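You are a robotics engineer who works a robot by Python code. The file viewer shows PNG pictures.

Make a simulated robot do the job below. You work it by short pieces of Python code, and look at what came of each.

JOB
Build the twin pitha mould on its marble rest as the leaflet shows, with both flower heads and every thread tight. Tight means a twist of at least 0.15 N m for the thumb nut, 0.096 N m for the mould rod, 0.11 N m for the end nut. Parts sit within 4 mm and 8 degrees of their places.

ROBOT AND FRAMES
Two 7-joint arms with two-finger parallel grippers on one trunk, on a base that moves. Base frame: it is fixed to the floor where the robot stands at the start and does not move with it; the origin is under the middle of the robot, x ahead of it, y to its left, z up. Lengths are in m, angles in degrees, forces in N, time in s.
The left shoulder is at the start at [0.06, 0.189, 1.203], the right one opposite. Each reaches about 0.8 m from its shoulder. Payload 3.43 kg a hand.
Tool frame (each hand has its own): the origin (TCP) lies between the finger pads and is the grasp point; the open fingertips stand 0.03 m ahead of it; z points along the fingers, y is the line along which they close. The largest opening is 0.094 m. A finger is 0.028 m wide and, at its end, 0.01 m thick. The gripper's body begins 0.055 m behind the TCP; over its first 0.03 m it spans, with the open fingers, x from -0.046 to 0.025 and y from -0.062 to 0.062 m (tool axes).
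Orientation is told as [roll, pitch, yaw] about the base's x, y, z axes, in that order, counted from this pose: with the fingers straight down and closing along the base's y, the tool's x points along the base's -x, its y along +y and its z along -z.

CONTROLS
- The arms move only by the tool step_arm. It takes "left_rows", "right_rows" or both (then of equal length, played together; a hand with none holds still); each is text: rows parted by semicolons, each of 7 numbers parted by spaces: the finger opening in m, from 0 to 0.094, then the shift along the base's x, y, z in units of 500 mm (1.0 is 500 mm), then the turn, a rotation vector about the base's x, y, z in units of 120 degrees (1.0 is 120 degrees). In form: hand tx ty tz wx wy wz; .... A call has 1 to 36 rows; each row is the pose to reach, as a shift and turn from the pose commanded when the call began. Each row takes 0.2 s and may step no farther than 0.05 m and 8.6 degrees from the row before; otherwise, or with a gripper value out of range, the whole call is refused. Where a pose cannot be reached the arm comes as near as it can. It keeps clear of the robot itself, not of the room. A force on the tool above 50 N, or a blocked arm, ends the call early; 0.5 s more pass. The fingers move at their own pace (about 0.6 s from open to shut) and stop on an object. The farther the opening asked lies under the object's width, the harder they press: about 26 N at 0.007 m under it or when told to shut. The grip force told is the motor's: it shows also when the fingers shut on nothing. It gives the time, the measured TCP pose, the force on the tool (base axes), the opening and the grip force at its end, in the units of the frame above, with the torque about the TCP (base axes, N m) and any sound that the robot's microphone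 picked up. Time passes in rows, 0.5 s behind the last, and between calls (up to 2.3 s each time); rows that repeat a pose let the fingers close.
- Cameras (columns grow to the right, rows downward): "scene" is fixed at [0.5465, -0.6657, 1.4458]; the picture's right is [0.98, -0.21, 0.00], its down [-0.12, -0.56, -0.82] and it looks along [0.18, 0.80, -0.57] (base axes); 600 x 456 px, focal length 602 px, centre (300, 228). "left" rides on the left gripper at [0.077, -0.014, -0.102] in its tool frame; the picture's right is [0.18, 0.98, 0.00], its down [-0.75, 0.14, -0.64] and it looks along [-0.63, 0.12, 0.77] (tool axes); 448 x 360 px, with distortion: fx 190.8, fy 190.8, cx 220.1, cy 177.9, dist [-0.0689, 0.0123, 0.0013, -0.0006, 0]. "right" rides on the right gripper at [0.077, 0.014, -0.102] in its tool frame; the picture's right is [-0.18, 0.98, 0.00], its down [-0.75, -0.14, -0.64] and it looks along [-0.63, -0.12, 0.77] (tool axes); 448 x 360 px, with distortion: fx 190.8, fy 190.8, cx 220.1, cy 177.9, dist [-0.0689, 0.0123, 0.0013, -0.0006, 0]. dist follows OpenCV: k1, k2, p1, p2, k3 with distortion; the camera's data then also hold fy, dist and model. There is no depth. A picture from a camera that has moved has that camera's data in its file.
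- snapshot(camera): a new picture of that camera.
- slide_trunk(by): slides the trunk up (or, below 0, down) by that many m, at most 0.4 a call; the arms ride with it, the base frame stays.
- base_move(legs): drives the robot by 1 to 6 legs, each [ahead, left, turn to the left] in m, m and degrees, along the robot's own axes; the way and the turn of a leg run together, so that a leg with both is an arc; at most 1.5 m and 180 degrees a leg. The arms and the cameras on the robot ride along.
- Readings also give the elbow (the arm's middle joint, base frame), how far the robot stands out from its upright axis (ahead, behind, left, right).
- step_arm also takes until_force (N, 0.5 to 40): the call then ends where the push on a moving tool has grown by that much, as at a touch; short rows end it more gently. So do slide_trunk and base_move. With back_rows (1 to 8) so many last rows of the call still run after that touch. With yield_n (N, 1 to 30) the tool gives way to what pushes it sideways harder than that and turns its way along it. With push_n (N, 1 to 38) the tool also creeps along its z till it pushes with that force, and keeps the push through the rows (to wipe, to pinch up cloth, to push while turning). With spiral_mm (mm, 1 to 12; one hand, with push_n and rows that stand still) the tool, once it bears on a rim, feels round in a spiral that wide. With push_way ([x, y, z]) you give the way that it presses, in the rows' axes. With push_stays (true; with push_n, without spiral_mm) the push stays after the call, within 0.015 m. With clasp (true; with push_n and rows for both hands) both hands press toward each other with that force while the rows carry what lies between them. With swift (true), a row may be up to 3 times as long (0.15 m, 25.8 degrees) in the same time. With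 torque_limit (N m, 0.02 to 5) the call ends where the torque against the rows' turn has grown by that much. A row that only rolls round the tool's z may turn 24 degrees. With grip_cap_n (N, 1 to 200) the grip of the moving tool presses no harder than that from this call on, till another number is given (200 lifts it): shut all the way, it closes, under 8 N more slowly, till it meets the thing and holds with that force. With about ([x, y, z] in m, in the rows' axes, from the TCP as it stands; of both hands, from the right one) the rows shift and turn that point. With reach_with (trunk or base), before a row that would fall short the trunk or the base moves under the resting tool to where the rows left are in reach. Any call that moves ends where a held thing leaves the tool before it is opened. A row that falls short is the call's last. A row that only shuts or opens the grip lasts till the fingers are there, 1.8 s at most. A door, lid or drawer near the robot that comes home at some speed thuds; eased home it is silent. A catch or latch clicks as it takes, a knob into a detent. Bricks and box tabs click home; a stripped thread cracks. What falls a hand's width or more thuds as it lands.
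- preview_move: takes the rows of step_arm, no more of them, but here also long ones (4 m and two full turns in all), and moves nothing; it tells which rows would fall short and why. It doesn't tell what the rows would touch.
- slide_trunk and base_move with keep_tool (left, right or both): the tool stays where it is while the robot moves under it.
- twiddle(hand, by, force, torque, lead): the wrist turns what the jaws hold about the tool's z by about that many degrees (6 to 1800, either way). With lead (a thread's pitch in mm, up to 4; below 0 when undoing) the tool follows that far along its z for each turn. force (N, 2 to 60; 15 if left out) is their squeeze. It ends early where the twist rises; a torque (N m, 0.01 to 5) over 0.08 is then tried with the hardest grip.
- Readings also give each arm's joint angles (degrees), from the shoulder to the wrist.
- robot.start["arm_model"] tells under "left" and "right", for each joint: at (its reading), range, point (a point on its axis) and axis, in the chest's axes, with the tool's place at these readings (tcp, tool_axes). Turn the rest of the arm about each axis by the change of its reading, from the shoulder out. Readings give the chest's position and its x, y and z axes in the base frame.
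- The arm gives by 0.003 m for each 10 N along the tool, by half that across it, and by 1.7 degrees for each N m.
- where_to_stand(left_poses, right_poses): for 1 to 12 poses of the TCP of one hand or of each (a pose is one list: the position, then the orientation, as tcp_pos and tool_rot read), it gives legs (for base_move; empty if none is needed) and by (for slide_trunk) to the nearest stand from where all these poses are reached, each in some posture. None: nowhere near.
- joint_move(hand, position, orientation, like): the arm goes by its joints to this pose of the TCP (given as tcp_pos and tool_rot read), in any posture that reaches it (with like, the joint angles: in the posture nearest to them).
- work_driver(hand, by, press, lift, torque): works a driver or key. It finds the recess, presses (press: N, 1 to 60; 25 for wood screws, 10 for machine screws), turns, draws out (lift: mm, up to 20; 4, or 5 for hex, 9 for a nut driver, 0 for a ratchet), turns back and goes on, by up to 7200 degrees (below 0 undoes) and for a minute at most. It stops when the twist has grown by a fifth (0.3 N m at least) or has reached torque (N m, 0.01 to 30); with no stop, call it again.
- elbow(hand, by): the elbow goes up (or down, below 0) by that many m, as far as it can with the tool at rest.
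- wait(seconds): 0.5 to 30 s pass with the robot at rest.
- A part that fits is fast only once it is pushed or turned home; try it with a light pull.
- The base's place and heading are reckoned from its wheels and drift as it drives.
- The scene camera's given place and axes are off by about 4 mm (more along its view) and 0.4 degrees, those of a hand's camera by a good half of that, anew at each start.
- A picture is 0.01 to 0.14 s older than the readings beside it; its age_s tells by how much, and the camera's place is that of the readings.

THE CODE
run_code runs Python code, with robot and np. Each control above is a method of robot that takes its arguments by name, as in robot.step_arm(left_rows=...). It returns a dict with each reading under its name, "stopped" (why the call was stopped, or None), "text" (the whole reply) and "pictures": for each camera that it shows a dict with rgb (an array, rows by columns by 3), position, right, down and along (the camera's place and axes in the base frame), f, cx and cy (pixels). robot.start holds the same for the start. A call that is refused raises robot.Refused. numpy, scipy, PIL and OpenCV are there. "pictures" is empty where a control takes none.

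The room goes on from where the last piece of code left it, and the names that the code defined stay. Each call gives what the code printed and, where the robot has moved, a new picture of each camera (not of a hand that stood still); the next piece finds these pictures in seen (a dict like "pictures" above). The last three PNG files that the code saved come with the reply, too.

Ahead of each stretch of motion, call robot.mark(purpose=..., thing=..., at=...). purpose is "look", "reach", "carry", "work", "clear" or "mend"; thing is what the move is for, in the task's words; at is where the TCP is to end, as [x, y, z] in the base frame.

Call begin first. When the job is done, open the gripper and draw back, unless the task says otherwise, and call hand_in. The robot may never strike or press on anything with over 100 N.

Request:
begin()

```text
The code runs in /workdir/runs/start0.
t: 0.0
left_tcp_pos: [0.5435, 0.2086, 0.9854]
left_tool_rot: [-0.1, 0.1, 0.0]
left_force: [0.6, 0.2, 0.6]
left_ft_torque: [0.02, -0.01, 0.02]
left_gripper_width: 0.0941
left_grasp_force: 0.0
left_joint angles: [2.3, 50.6, 4.3, 82.0, 0.0, 43.0, -2.3]
left_elbow: [0.3335, 0.2001, 1.3653]
right_tcp_pos: [0.322, -0.1403, 1.0131]
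right_tool_rot: [0.0, 0.1, 0.1]
right_force: [0.6, -0.1, 0.4]
right_ft_torque: [0.0, 0.0, -0.01]
right_gripper_width: 0.0939
right_grasp_force: 0.0
right_joint angles: [-10.7, 10.4, 25.9, 126.5, 0.0, 17.2, 10.7]
right_elbow: [0.2092, -0.1631, 1.4705]
trunk travel left (down, up): [-0.775, 0.215]
robot x, y, heading: [0.0006, 0.0008, -0.1]
stands out: [0.59, 0.23, 0.271, 0.265]
chest position: [0.0024, 0.0011, 1.2032]
chest axes: [[1.0, 0.0, -0.0018], [0.0, 1.0, -0.0002], [0.0018, 0.0002, 1.0]]
at 0 s; pictures: scene, right, left
```

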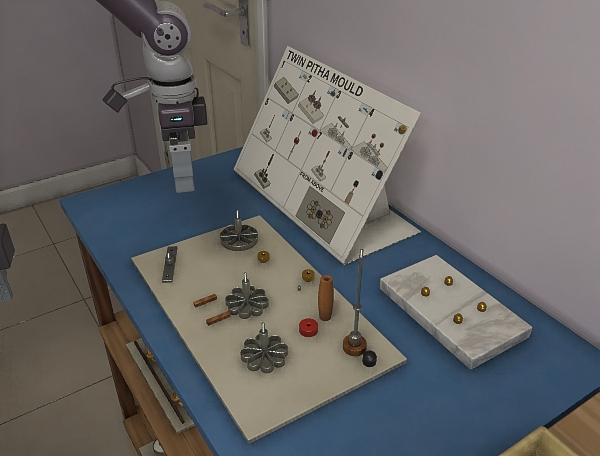

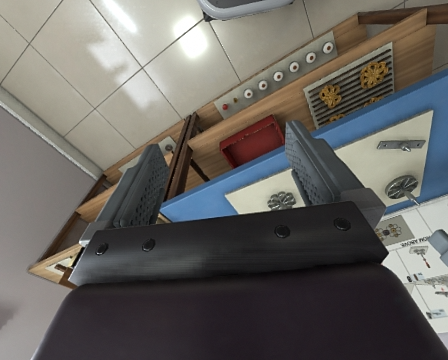

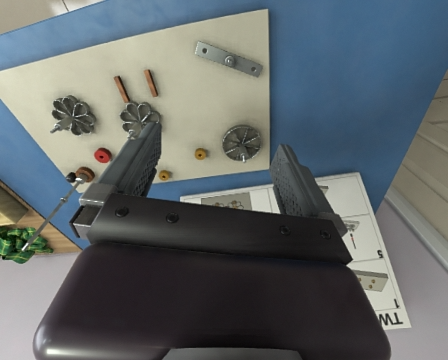

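```python
from PIL import Image
import cv2
print(robot.start.keys())
P=robot.start['pictures']
for k,v in P.items():
    print(k,{a:b for a,b in v.items() if a!='rgb'}, v['rgb'].shape)
print(robot.start['arm_model'])
def crop(rgb,box,s,name):
    im=Image.fromarray(rgb).crop(box)
    im=im.resize((int(im.width*s),int(im.height*s)),Image.LANCZOS); im.save(name)
crop(P['scene']['rgb'],(225,35,435,275),5,'a.png')
crop(P['scene']['rgb'],(120,195,420,445),4,'b.png')
crop(P['left']['rgb'],(0,0,448,360),3,'c.png')
```

```text
dict_keys(['stopped', 'text', 't', 'left_tcp_pos', 'left_tool_rot', 'left_force', 'left_ft_torque', 'left_gripper_width', 'left_grasp_force', 'left_joint angles', 'left_elbow', 'right_tcp_pos', 'right_tool_rot', 'right_force', 'right_ft_torque', 'right_gripper_width', 'right_grasp_force', 'right_joint angles', 'right_elbow', 'trunk travel left (down, up)', 'robot x, y, heading', 'stands out', 'chest position', 'chest axes', 'pictures', 'arm_model'])
scene {'position': array([ 0.5465, -0.6657,  1.4458]), 'right': array([ 0.977 , -0.2133,  0.    ]), 'down': array([-0.1213, -0.5556, -0.8226]), 'along': array([ 0.1755,  0.8036, -0.5687]), 'f': 602.1, 'cx': 300.0, 'cy': 228.0, 'age_s': 0.027} (456, 600, 3)
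right {'position': array([ 0.2459, -0.1262,  1.1138]), 'right': array([ 1.863e-01,  9.825e-01, -8.000e-04]), 'down': array([ 0.7529, -0.1422,  0.6426]), 'along': array([ 0.6313, -0.1203, -0.7662]), 'f': 190.8, 'cx': 220.1, 'cy': 177.9, 'fy': 190.8, 'dist': array([-0.0689,  0.0123,  0.0013, -0.0006,  0.    ]), 'model': 'radial', 'age_s': 0.033} (360, 448, 3)
left {'position': array([0.4667, 0.194 , 1.0879]), 'right': array([-0.1847,  0.9828,  0.001 ]), 'down': array([0.7541, 0.1411, 0.6414]), 'along': array([ 0.6303,  0.1193, -0.7672]), 'f': 190.8, 'cx': 220.1, 'cy': 177.9, 'fy': 190.8, 'dist': array([-0.0689,  0.0123,  0.0013, -0.0006,  0.    ]), 'model': 'radial', 'age_s': 0.031} (360, 448, 3)
{'left': {'at': [2.32, 50.63, 4.34, 81.97, -0.01, 43.01, -2.31], 'range': [[-129.0, 129.0], [-18.0, 155.0], [-26.0, 95.0], [2.0, 147.0], [-164.0, 164.0], [-115.0, 55.0], [-172.0, 172.0]], 'point': [[0.058, 0.1886, -0.0995], [0.0578, 0.1886, 0.0005], [0.1803, 0.1935, 0.1015], [0.3299, 0.1996, 0.1645], [0.4144, 0.203, 0.1251], [0.5401, 0.2081, -0.0091], [0.5403, 0.2082, -0.0791]], 'axis': [[-0.0018, -0.0002, 1.0], [-0.0405, 0.9992, 0.0001], [-0.0405, 0.9992, 0.0001], [-0.0405, 0.9992, 0.0001], [-0.6835, -0.0278, 0.7294], [-0.0403, 0.9992, 0.0003], [-0.0028, -0.0004, 1.0]], 'slides': [False, False, False, False, False, False, False], 'tcp': [0.5407, 0.2082, -0.2141], 'tool_axes': [[-1.0, 0.0, -0.0028], [0.0, 1.0, 0.0004], [0.0028, 0.0004, -1.0]]}, 'right': {'at': [-10.72, 10.36, 25.88, 126.52, -0.03, 17.19, 10.75], 'range': [[-129.0, 129.0], [-18.0, 155.0], [-26.0, 95.0], [2.0, 147.0], [-164.0, 164.0], [-115.0, 55.0], [-172.0, 172.0]], 'point': [[0.058, -0.1891, -0.0995], [0.0578, -0.1891, 0.0005], [0.0856, -0.1838, 0.1567], [0.2051, -0.1612, 0.2645], [0.263, -0.1502, 0.1922], [0.3168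, -0.1401, 0.0166], [0.317, -0.14, -0.0534]], 'axis': [[0.0018, 0.0002, -1.0], [-0.186, 0.9826, -0.0001], [-0.186, 0.9826, -0.0001], [-0.186, 0.9826, -0.0001], [0.2928, 0.0553, -0.9546], [-0.1865, 0.9825, -0.0003], [0.0026, 0.0002, -1.0]], 'slides': [False, False, False, False, False, False, False], 'tcp': [0.3174, -0.14, -0.1884], 'tool_axes': [[-1.0, 0.0, -0.0026], [0.0, 1.0, 0.0002], [0.0026, 0.0002, -1.0]]}}
at 0 s; pictures: a.png, b.png, c.png
```

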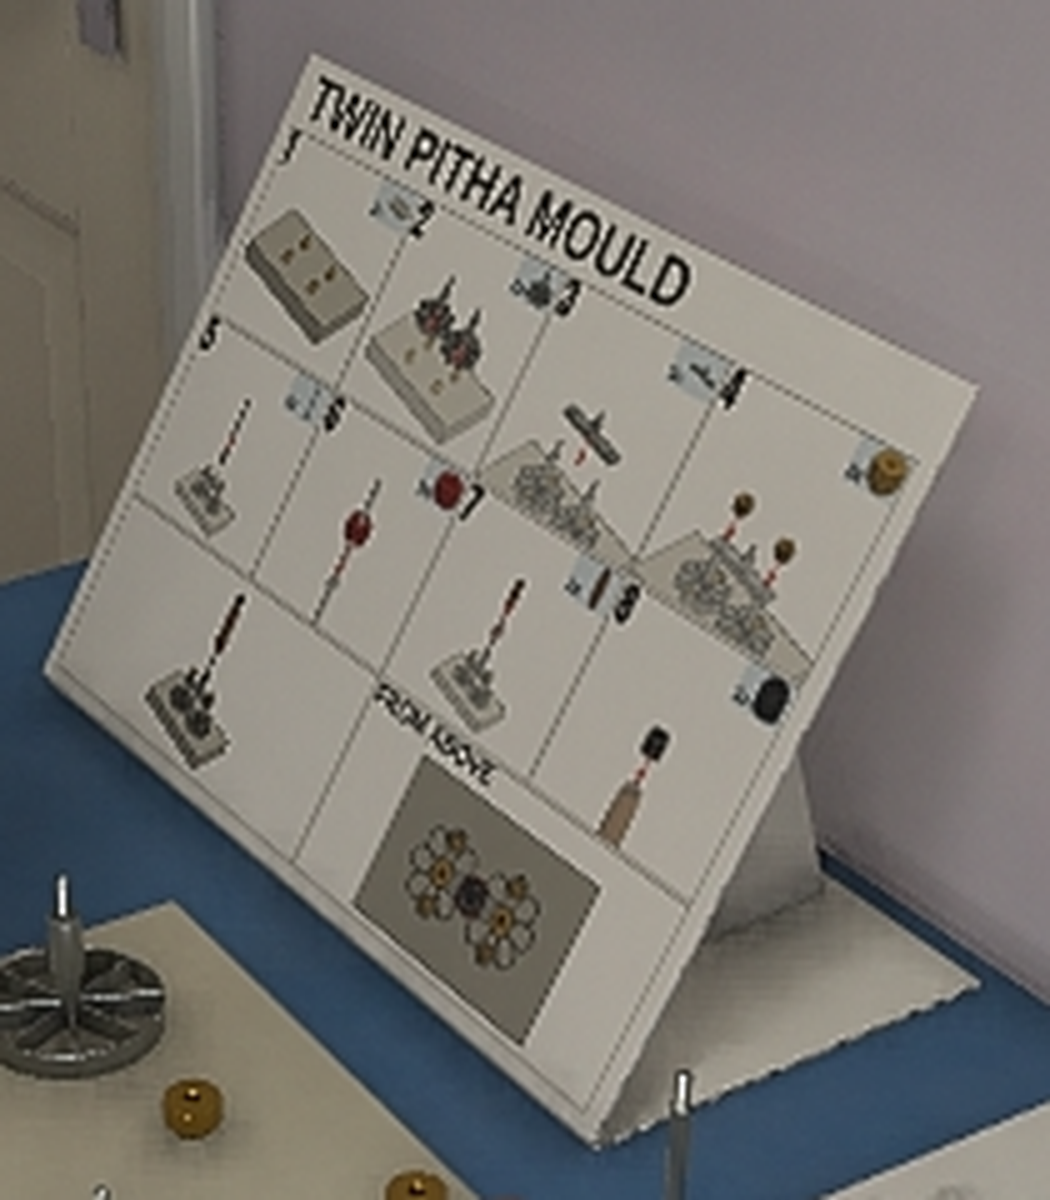

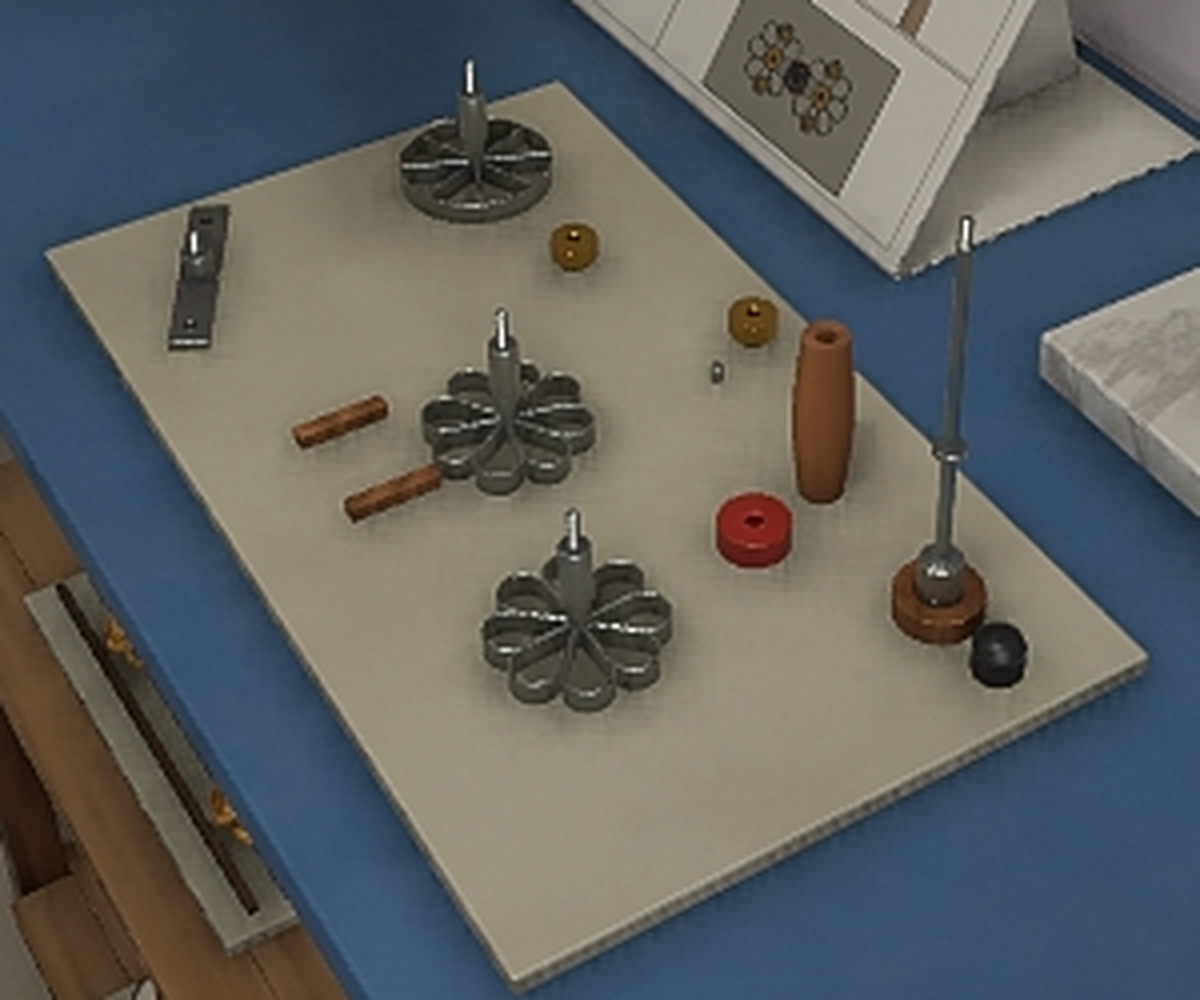

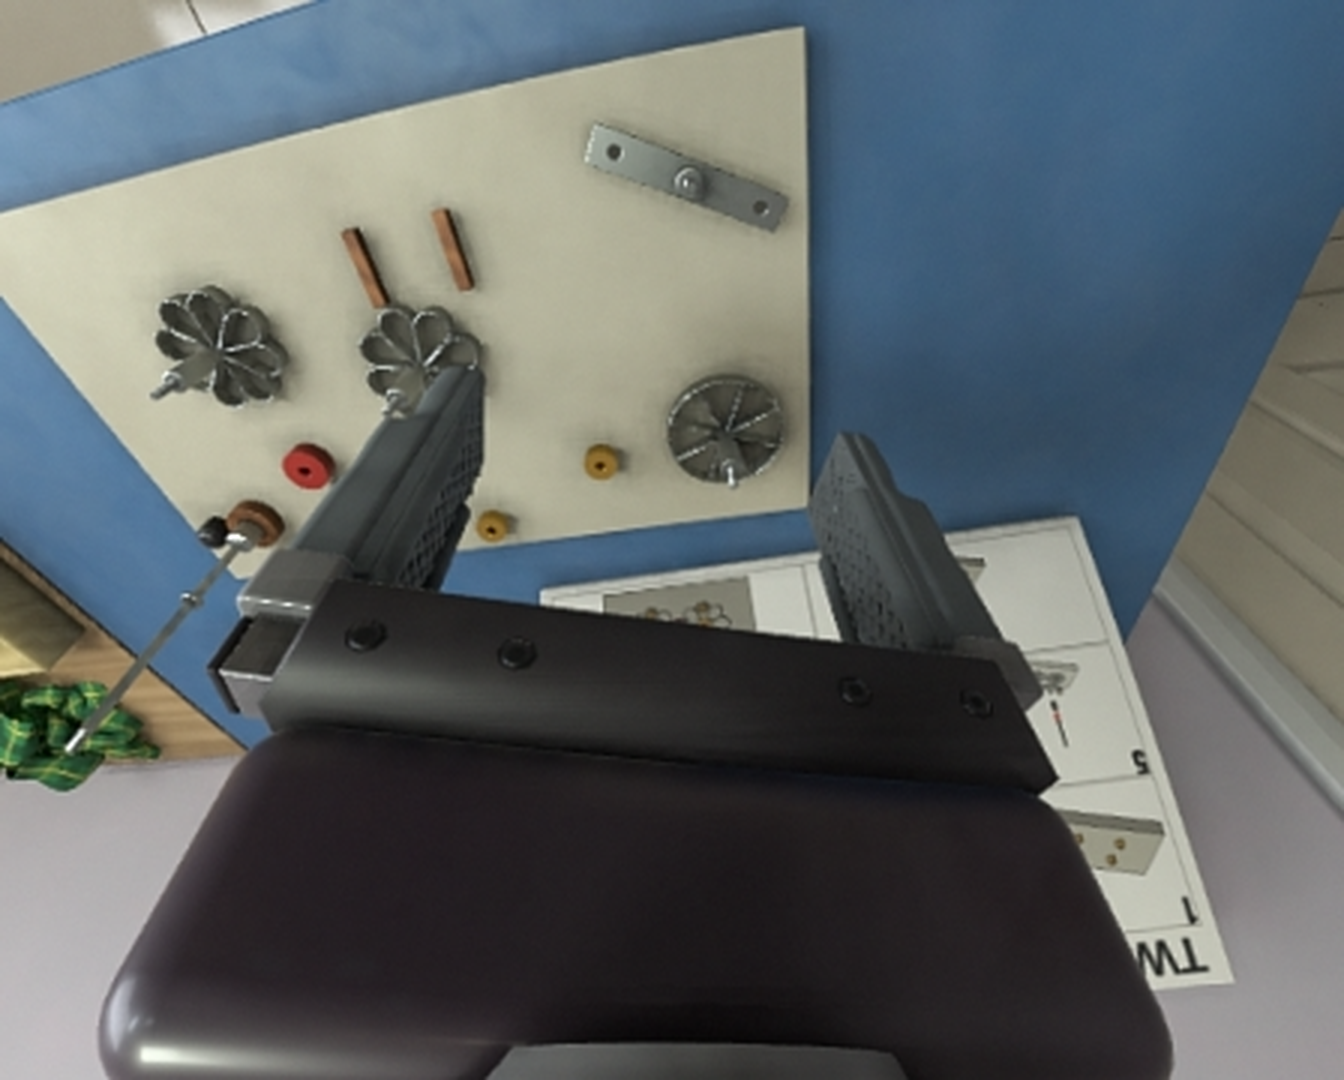

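```python
import time
def avg(cam,n=12):
    L=[]
    for i in range(n):
        r=robot.snapshot(camera=cam)
        p=r['pictures'][cam]
        L.append(p['rgb'].astype(np.float32))
    q=dict(p); q['rgb']=np.clip(np.mean(L,0)+.5,0,255).astype(np.uint8); q['std']=np.std(L,0).mean()
    return q
S0=avg('scene',16); L0=avg('left',8); R0=avg('right',8)
print(S0['std'],L0['std'])
def ray(p,u,v):
    if 'dist' in p and p['dist'] is not None:
        K=np.array([[p['f'],0,p['cx']],[0,p.get('fy',p['f']),p['cy']],[0,0,1]])
        xy=cv2.undistortPointsIter(np.array([[[u,v]]],float),K,np.array(p['dist']),None,None,(3,100,1e-10))[0,0]
    else: xy=[(u-p['cx'])/p['f'],(v-p['cy'])/p['f']]
    d=np.array(p['right'])*xy[0]+np.array(p['down'])*xy[1]+np.array(p['along'])
    return np.array(p['position']),d/np.linalg.norm(d)
def onz(p,u,v,z):
    o,d=ray(p,u,v); return o+d*(z-o[2])/d[2]
def proj(p,X):
    X=np.atleast_2d(X)-np.array(p['position'])
    c=np.stack([X@np.array(p['right']),X@np.array(p['down']),X@np.array(p['along'])],1)
    x=c[:,0]/c[:,2]; y=c[:,1]/c[:,2]
    if 'dist' in p and p['dist'] is not None:
        k1,k2,p1,p2,k3=p['dist']; r2=x*x+y*y; g=1+k1*r2+k2*r2*r2+k3*r2**3
        x,y=x*g+2*p1*x*y+p2*(r2+2*x*x), y*g+p1*(r2+2*y*y)+2*p2*x*y
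    return np.stack([p['cx']+p['f']*x,p['cy']+p.get('fy',p['f'])*y],1)
def tri(*obs):
    A=np.zeros((3,3));b=np.zeros(3);rs=[]
    for p,u,v in obs:
        o,d=ray(p,u,v); M=np.eye(3)-np.outer(d,d);A+=M;b+=M@o;rs.append((o,M))
    X=np.linalg.solve(A,b)
    return X,[round(float(np.linalg.norm(M@(X-o)))*1000,1) for o,M in rs]
from PIL import ImageDraw
def gcrop(p,box,s,name,step=10,pts=None):
    rgb=p['rgb'] if isinstance(p,dict) else p
    im=Image.fromarray(rgb).crop(box); im=im.resize((int(im.width*s),int(im.height*s)),Image.BICUBIC)
    d=ImageDraw.Draw(im)
    if step:
        for u in range((box[0]//step+1)*step,box[2],step):
            x=(u-box[0]+.5)*s; d.line([(x,0),(x,8)],fill=(255,255,0)); d.text((x+2,8),str(u),fill=(255,255,0))
        for v in range((box[1]//step+1)*step,box[3],step):
            y=(v-box[1]+.5)*s; d.line([(0,y),(8,y)],fill=(255,255,0)); d.text((10,y-5),str(v),fill=(255,255,0))
    if pts is not None:
        for u,v in pts:
            x=(u-box[0]+.5)*s;y=(v-box[1]+.5)*s; d.ellipse([x-1.5,y-1.5,x+1.5,y+1.5],fill=(255,0,255))
    if name: im.save(name)
    return im
src=np.float32([[287.3,45.5],[420.5,112.3],[344.5,264],[233.8,168.5]])
W,H=1500,1150
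Hm=cv2.getPerspectiveTransform(src,np.float32([[0,0],[W,0],[W,H],[0,H]]))
Image.fromarray(cv2.warpPerspective(S0['rgb'],Hm,(W,H),flags=cv2.INTER_CUBIC)).save('a.png')
gcrop(S0,(370,240,545,380),7,'b.png')
gcrop(S0,(200,240,390,390),7,'c.png')
```

```text
0.72876287 2.8399327
at 0 s; pictures: a.png, b.png, c.png
```

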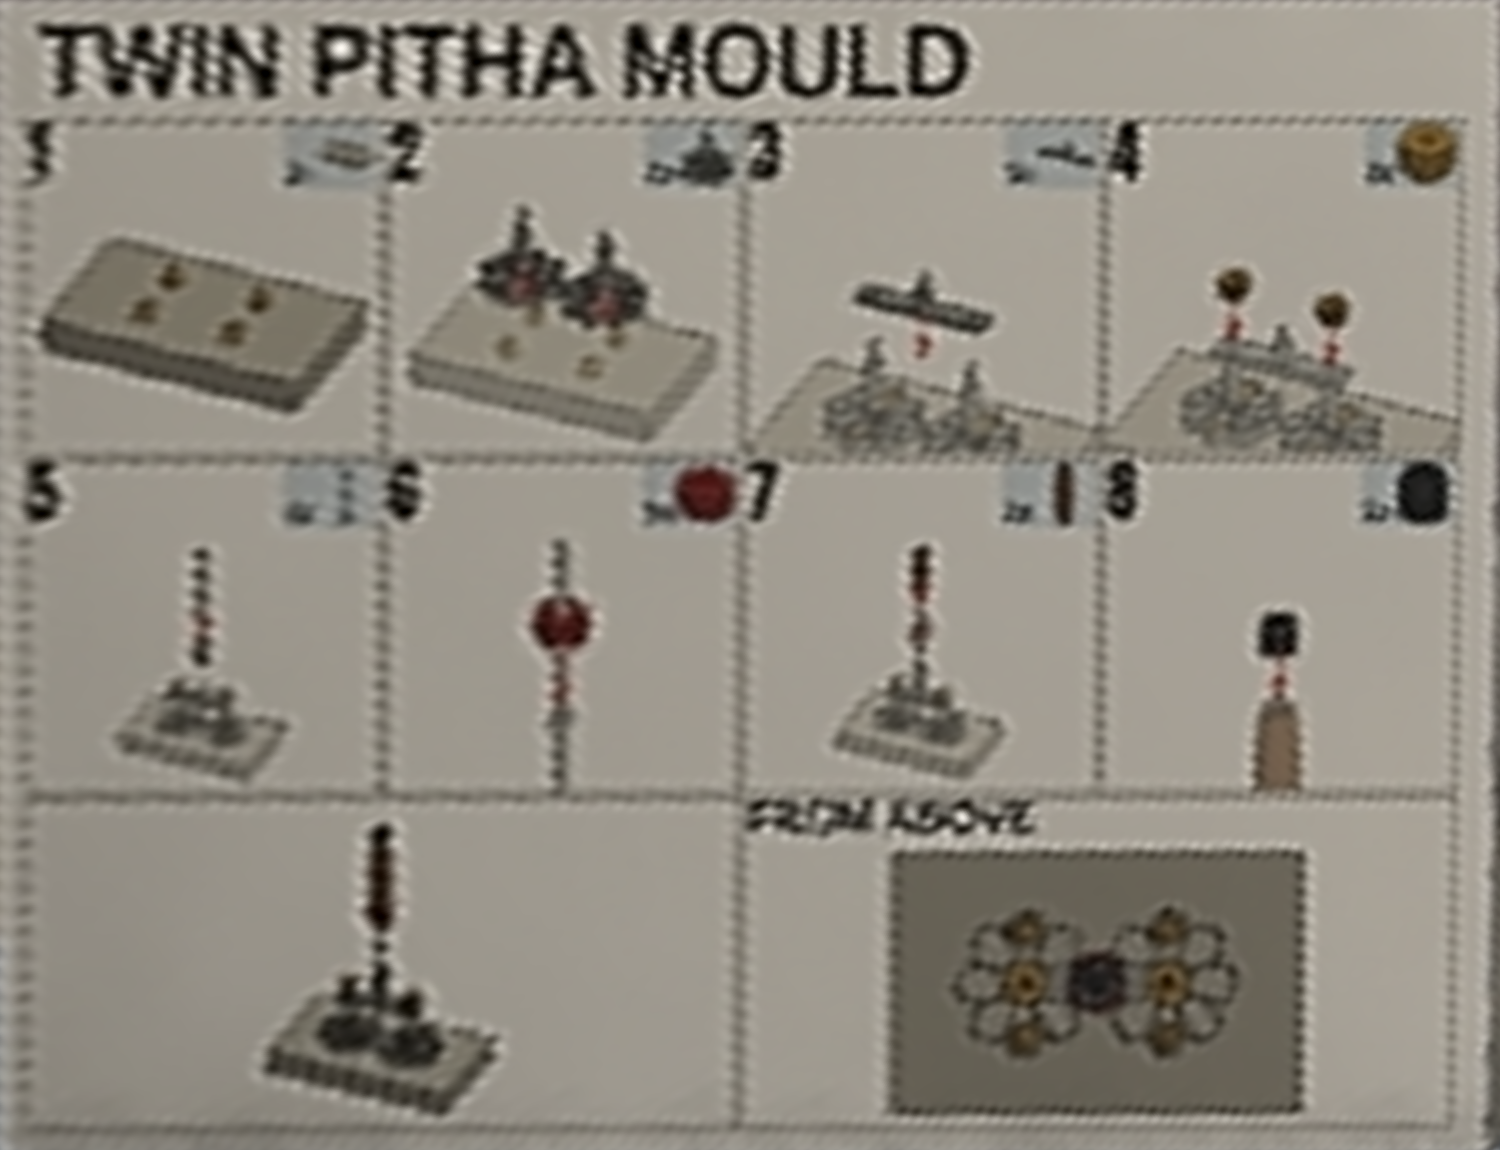

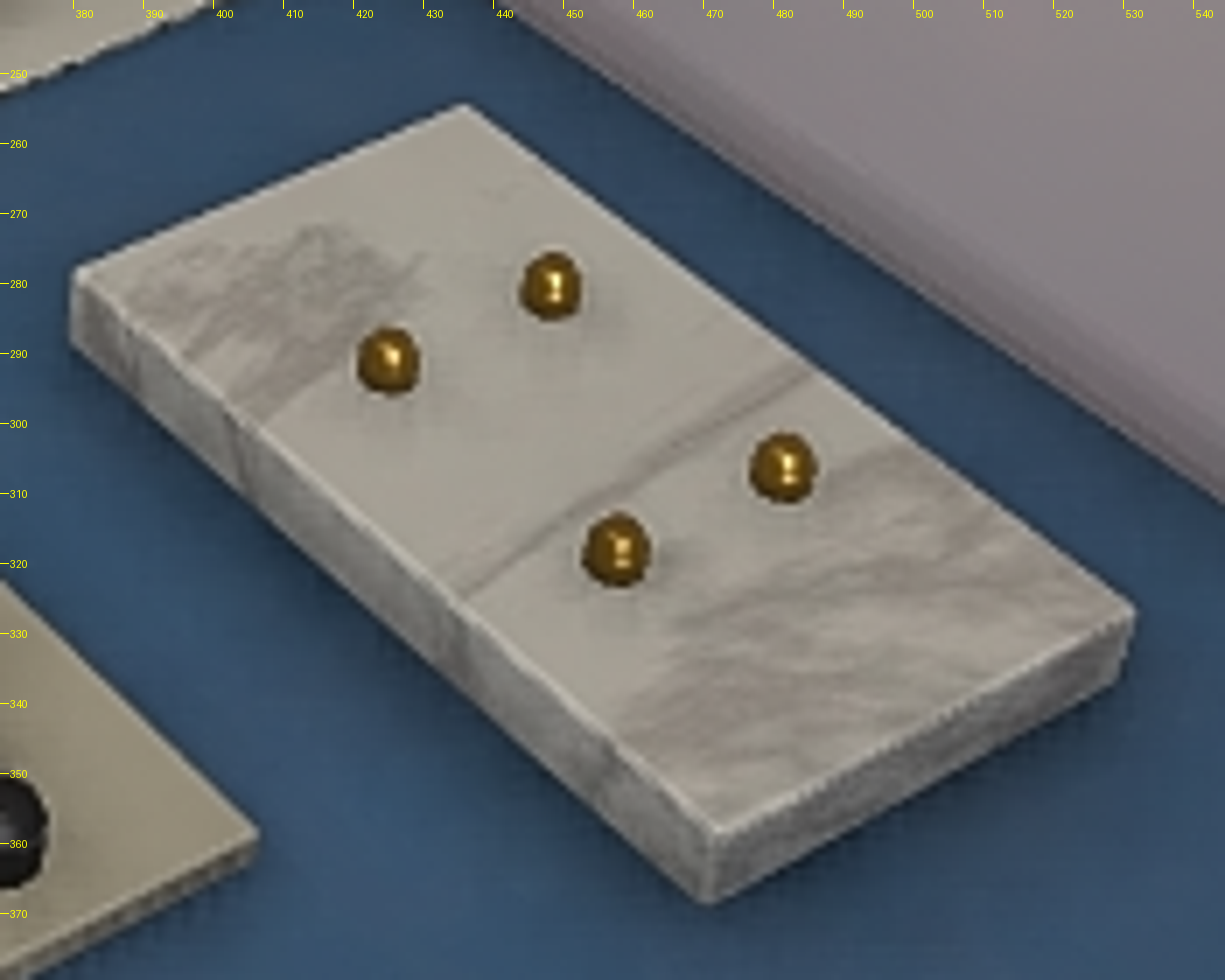

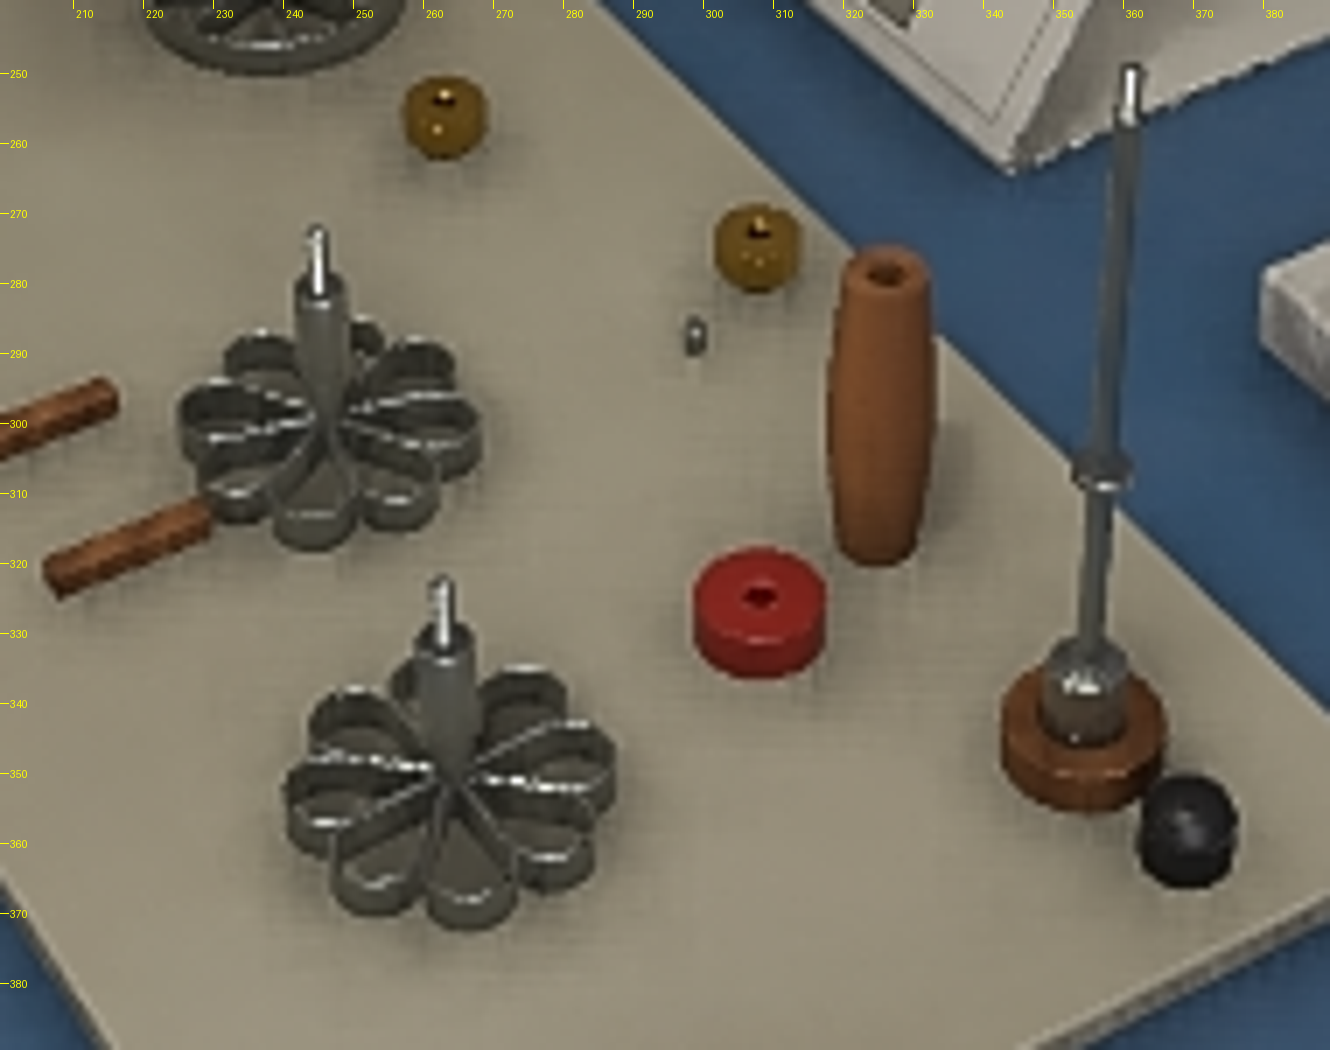

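```python
gcrop(L0,(0,80,180,260),7,'a.png')
gcrop(L0,(150,0,290,190),7,'b.png')
gcrop(S0,(125,200,285,300),8,'c.png')
```

```text
at 0 s; pictures: a.png, b.png, c.png
```

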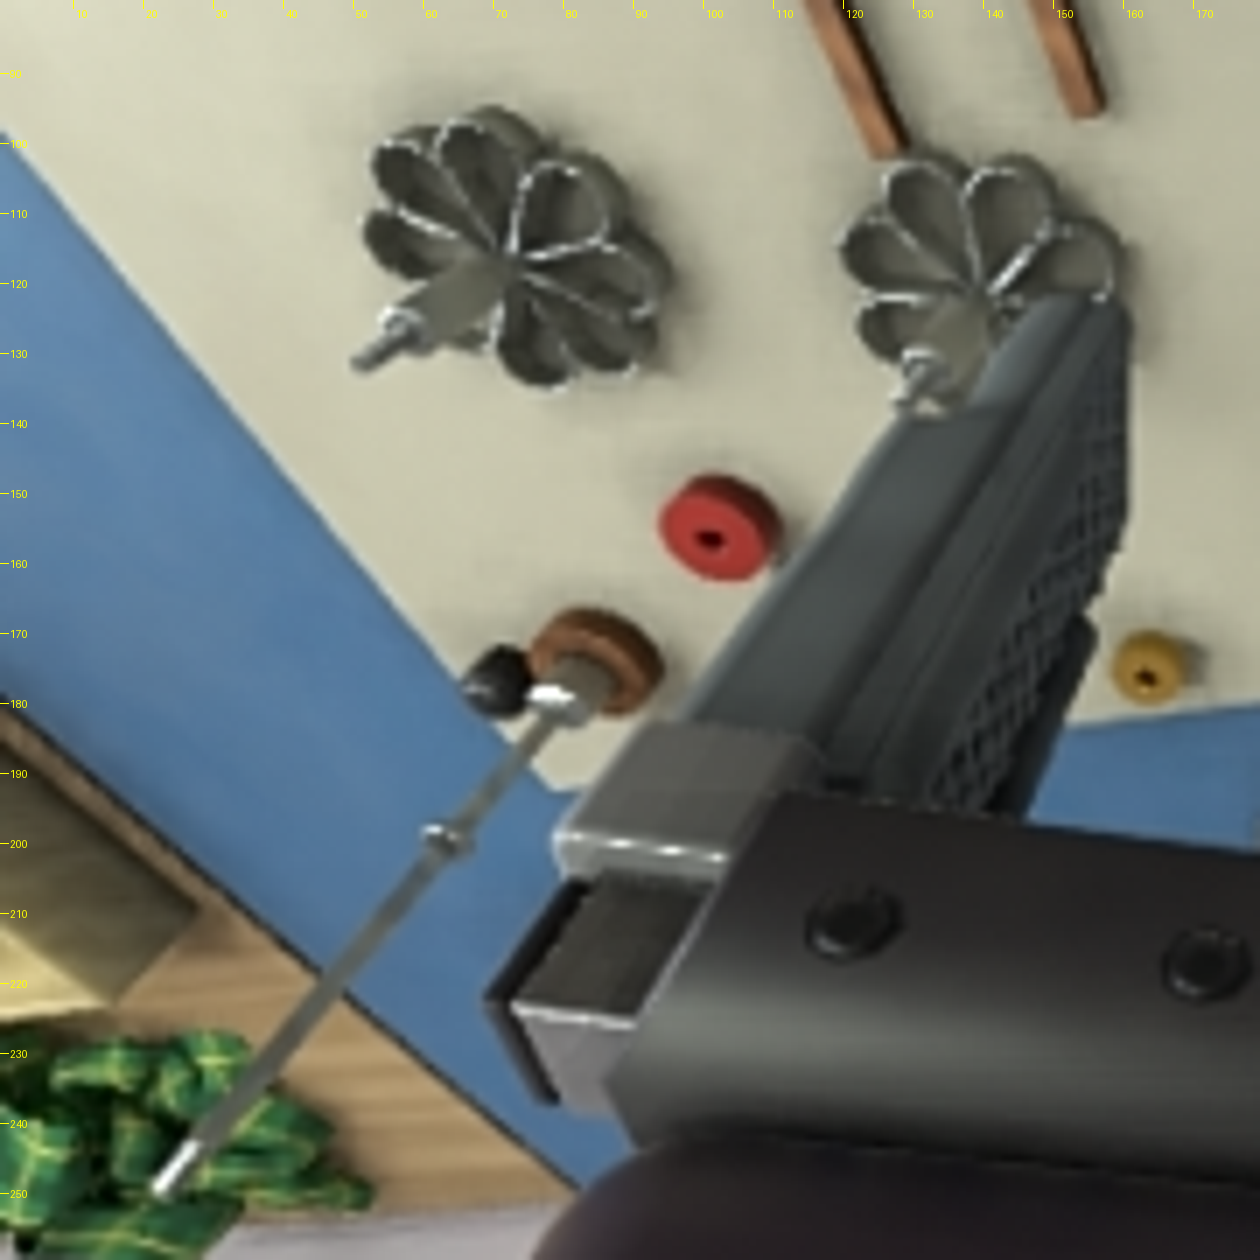

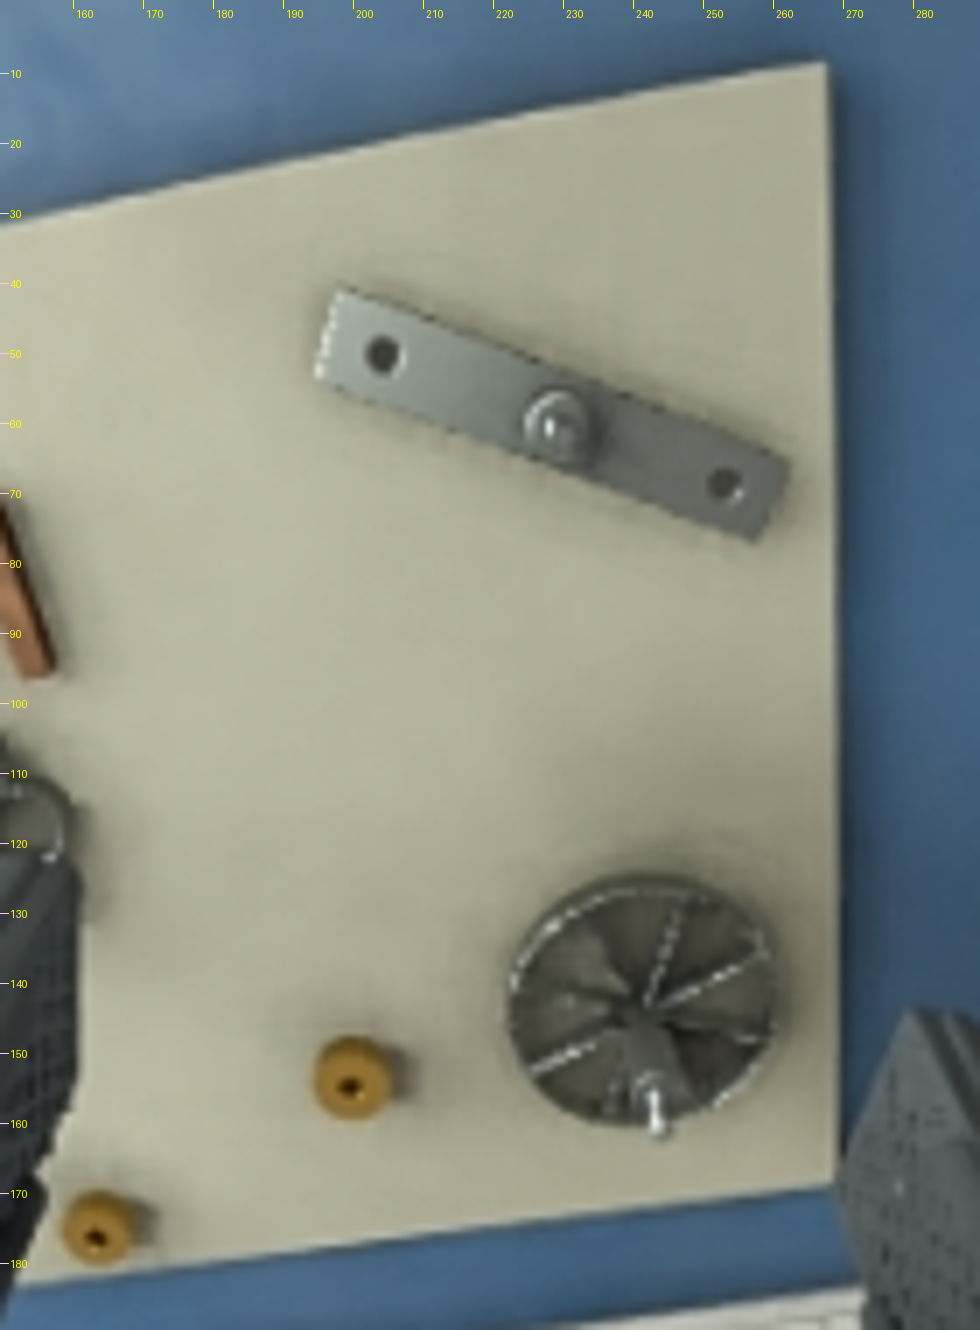

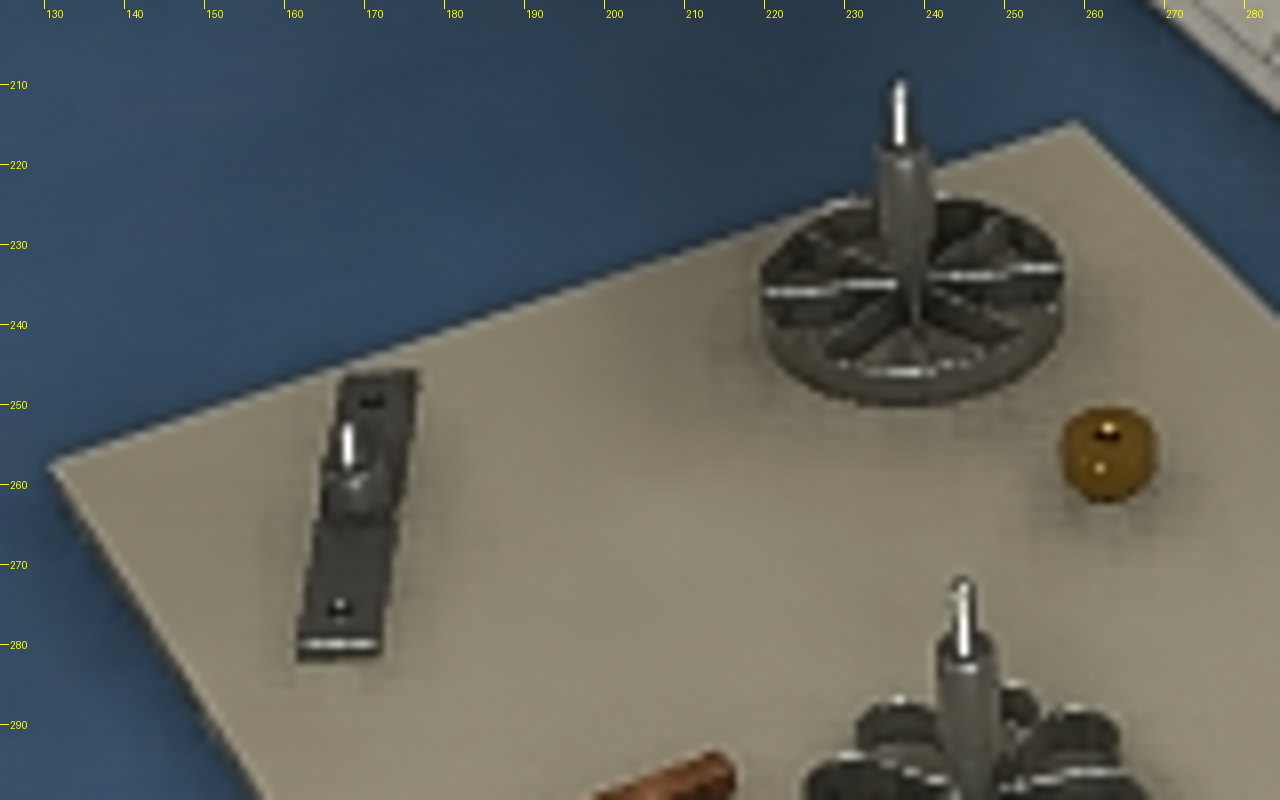

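```python
gcrop(R0,(220,90,448,340),5,'a.png')
gcrop(S0,(285,185,355,245),16,'b.png')
gcrop(S0,(0,0,600,456),2.4,'c.png',step=50)
```

```text
at 0 s; pictures: a.png, b.png, c.png
```

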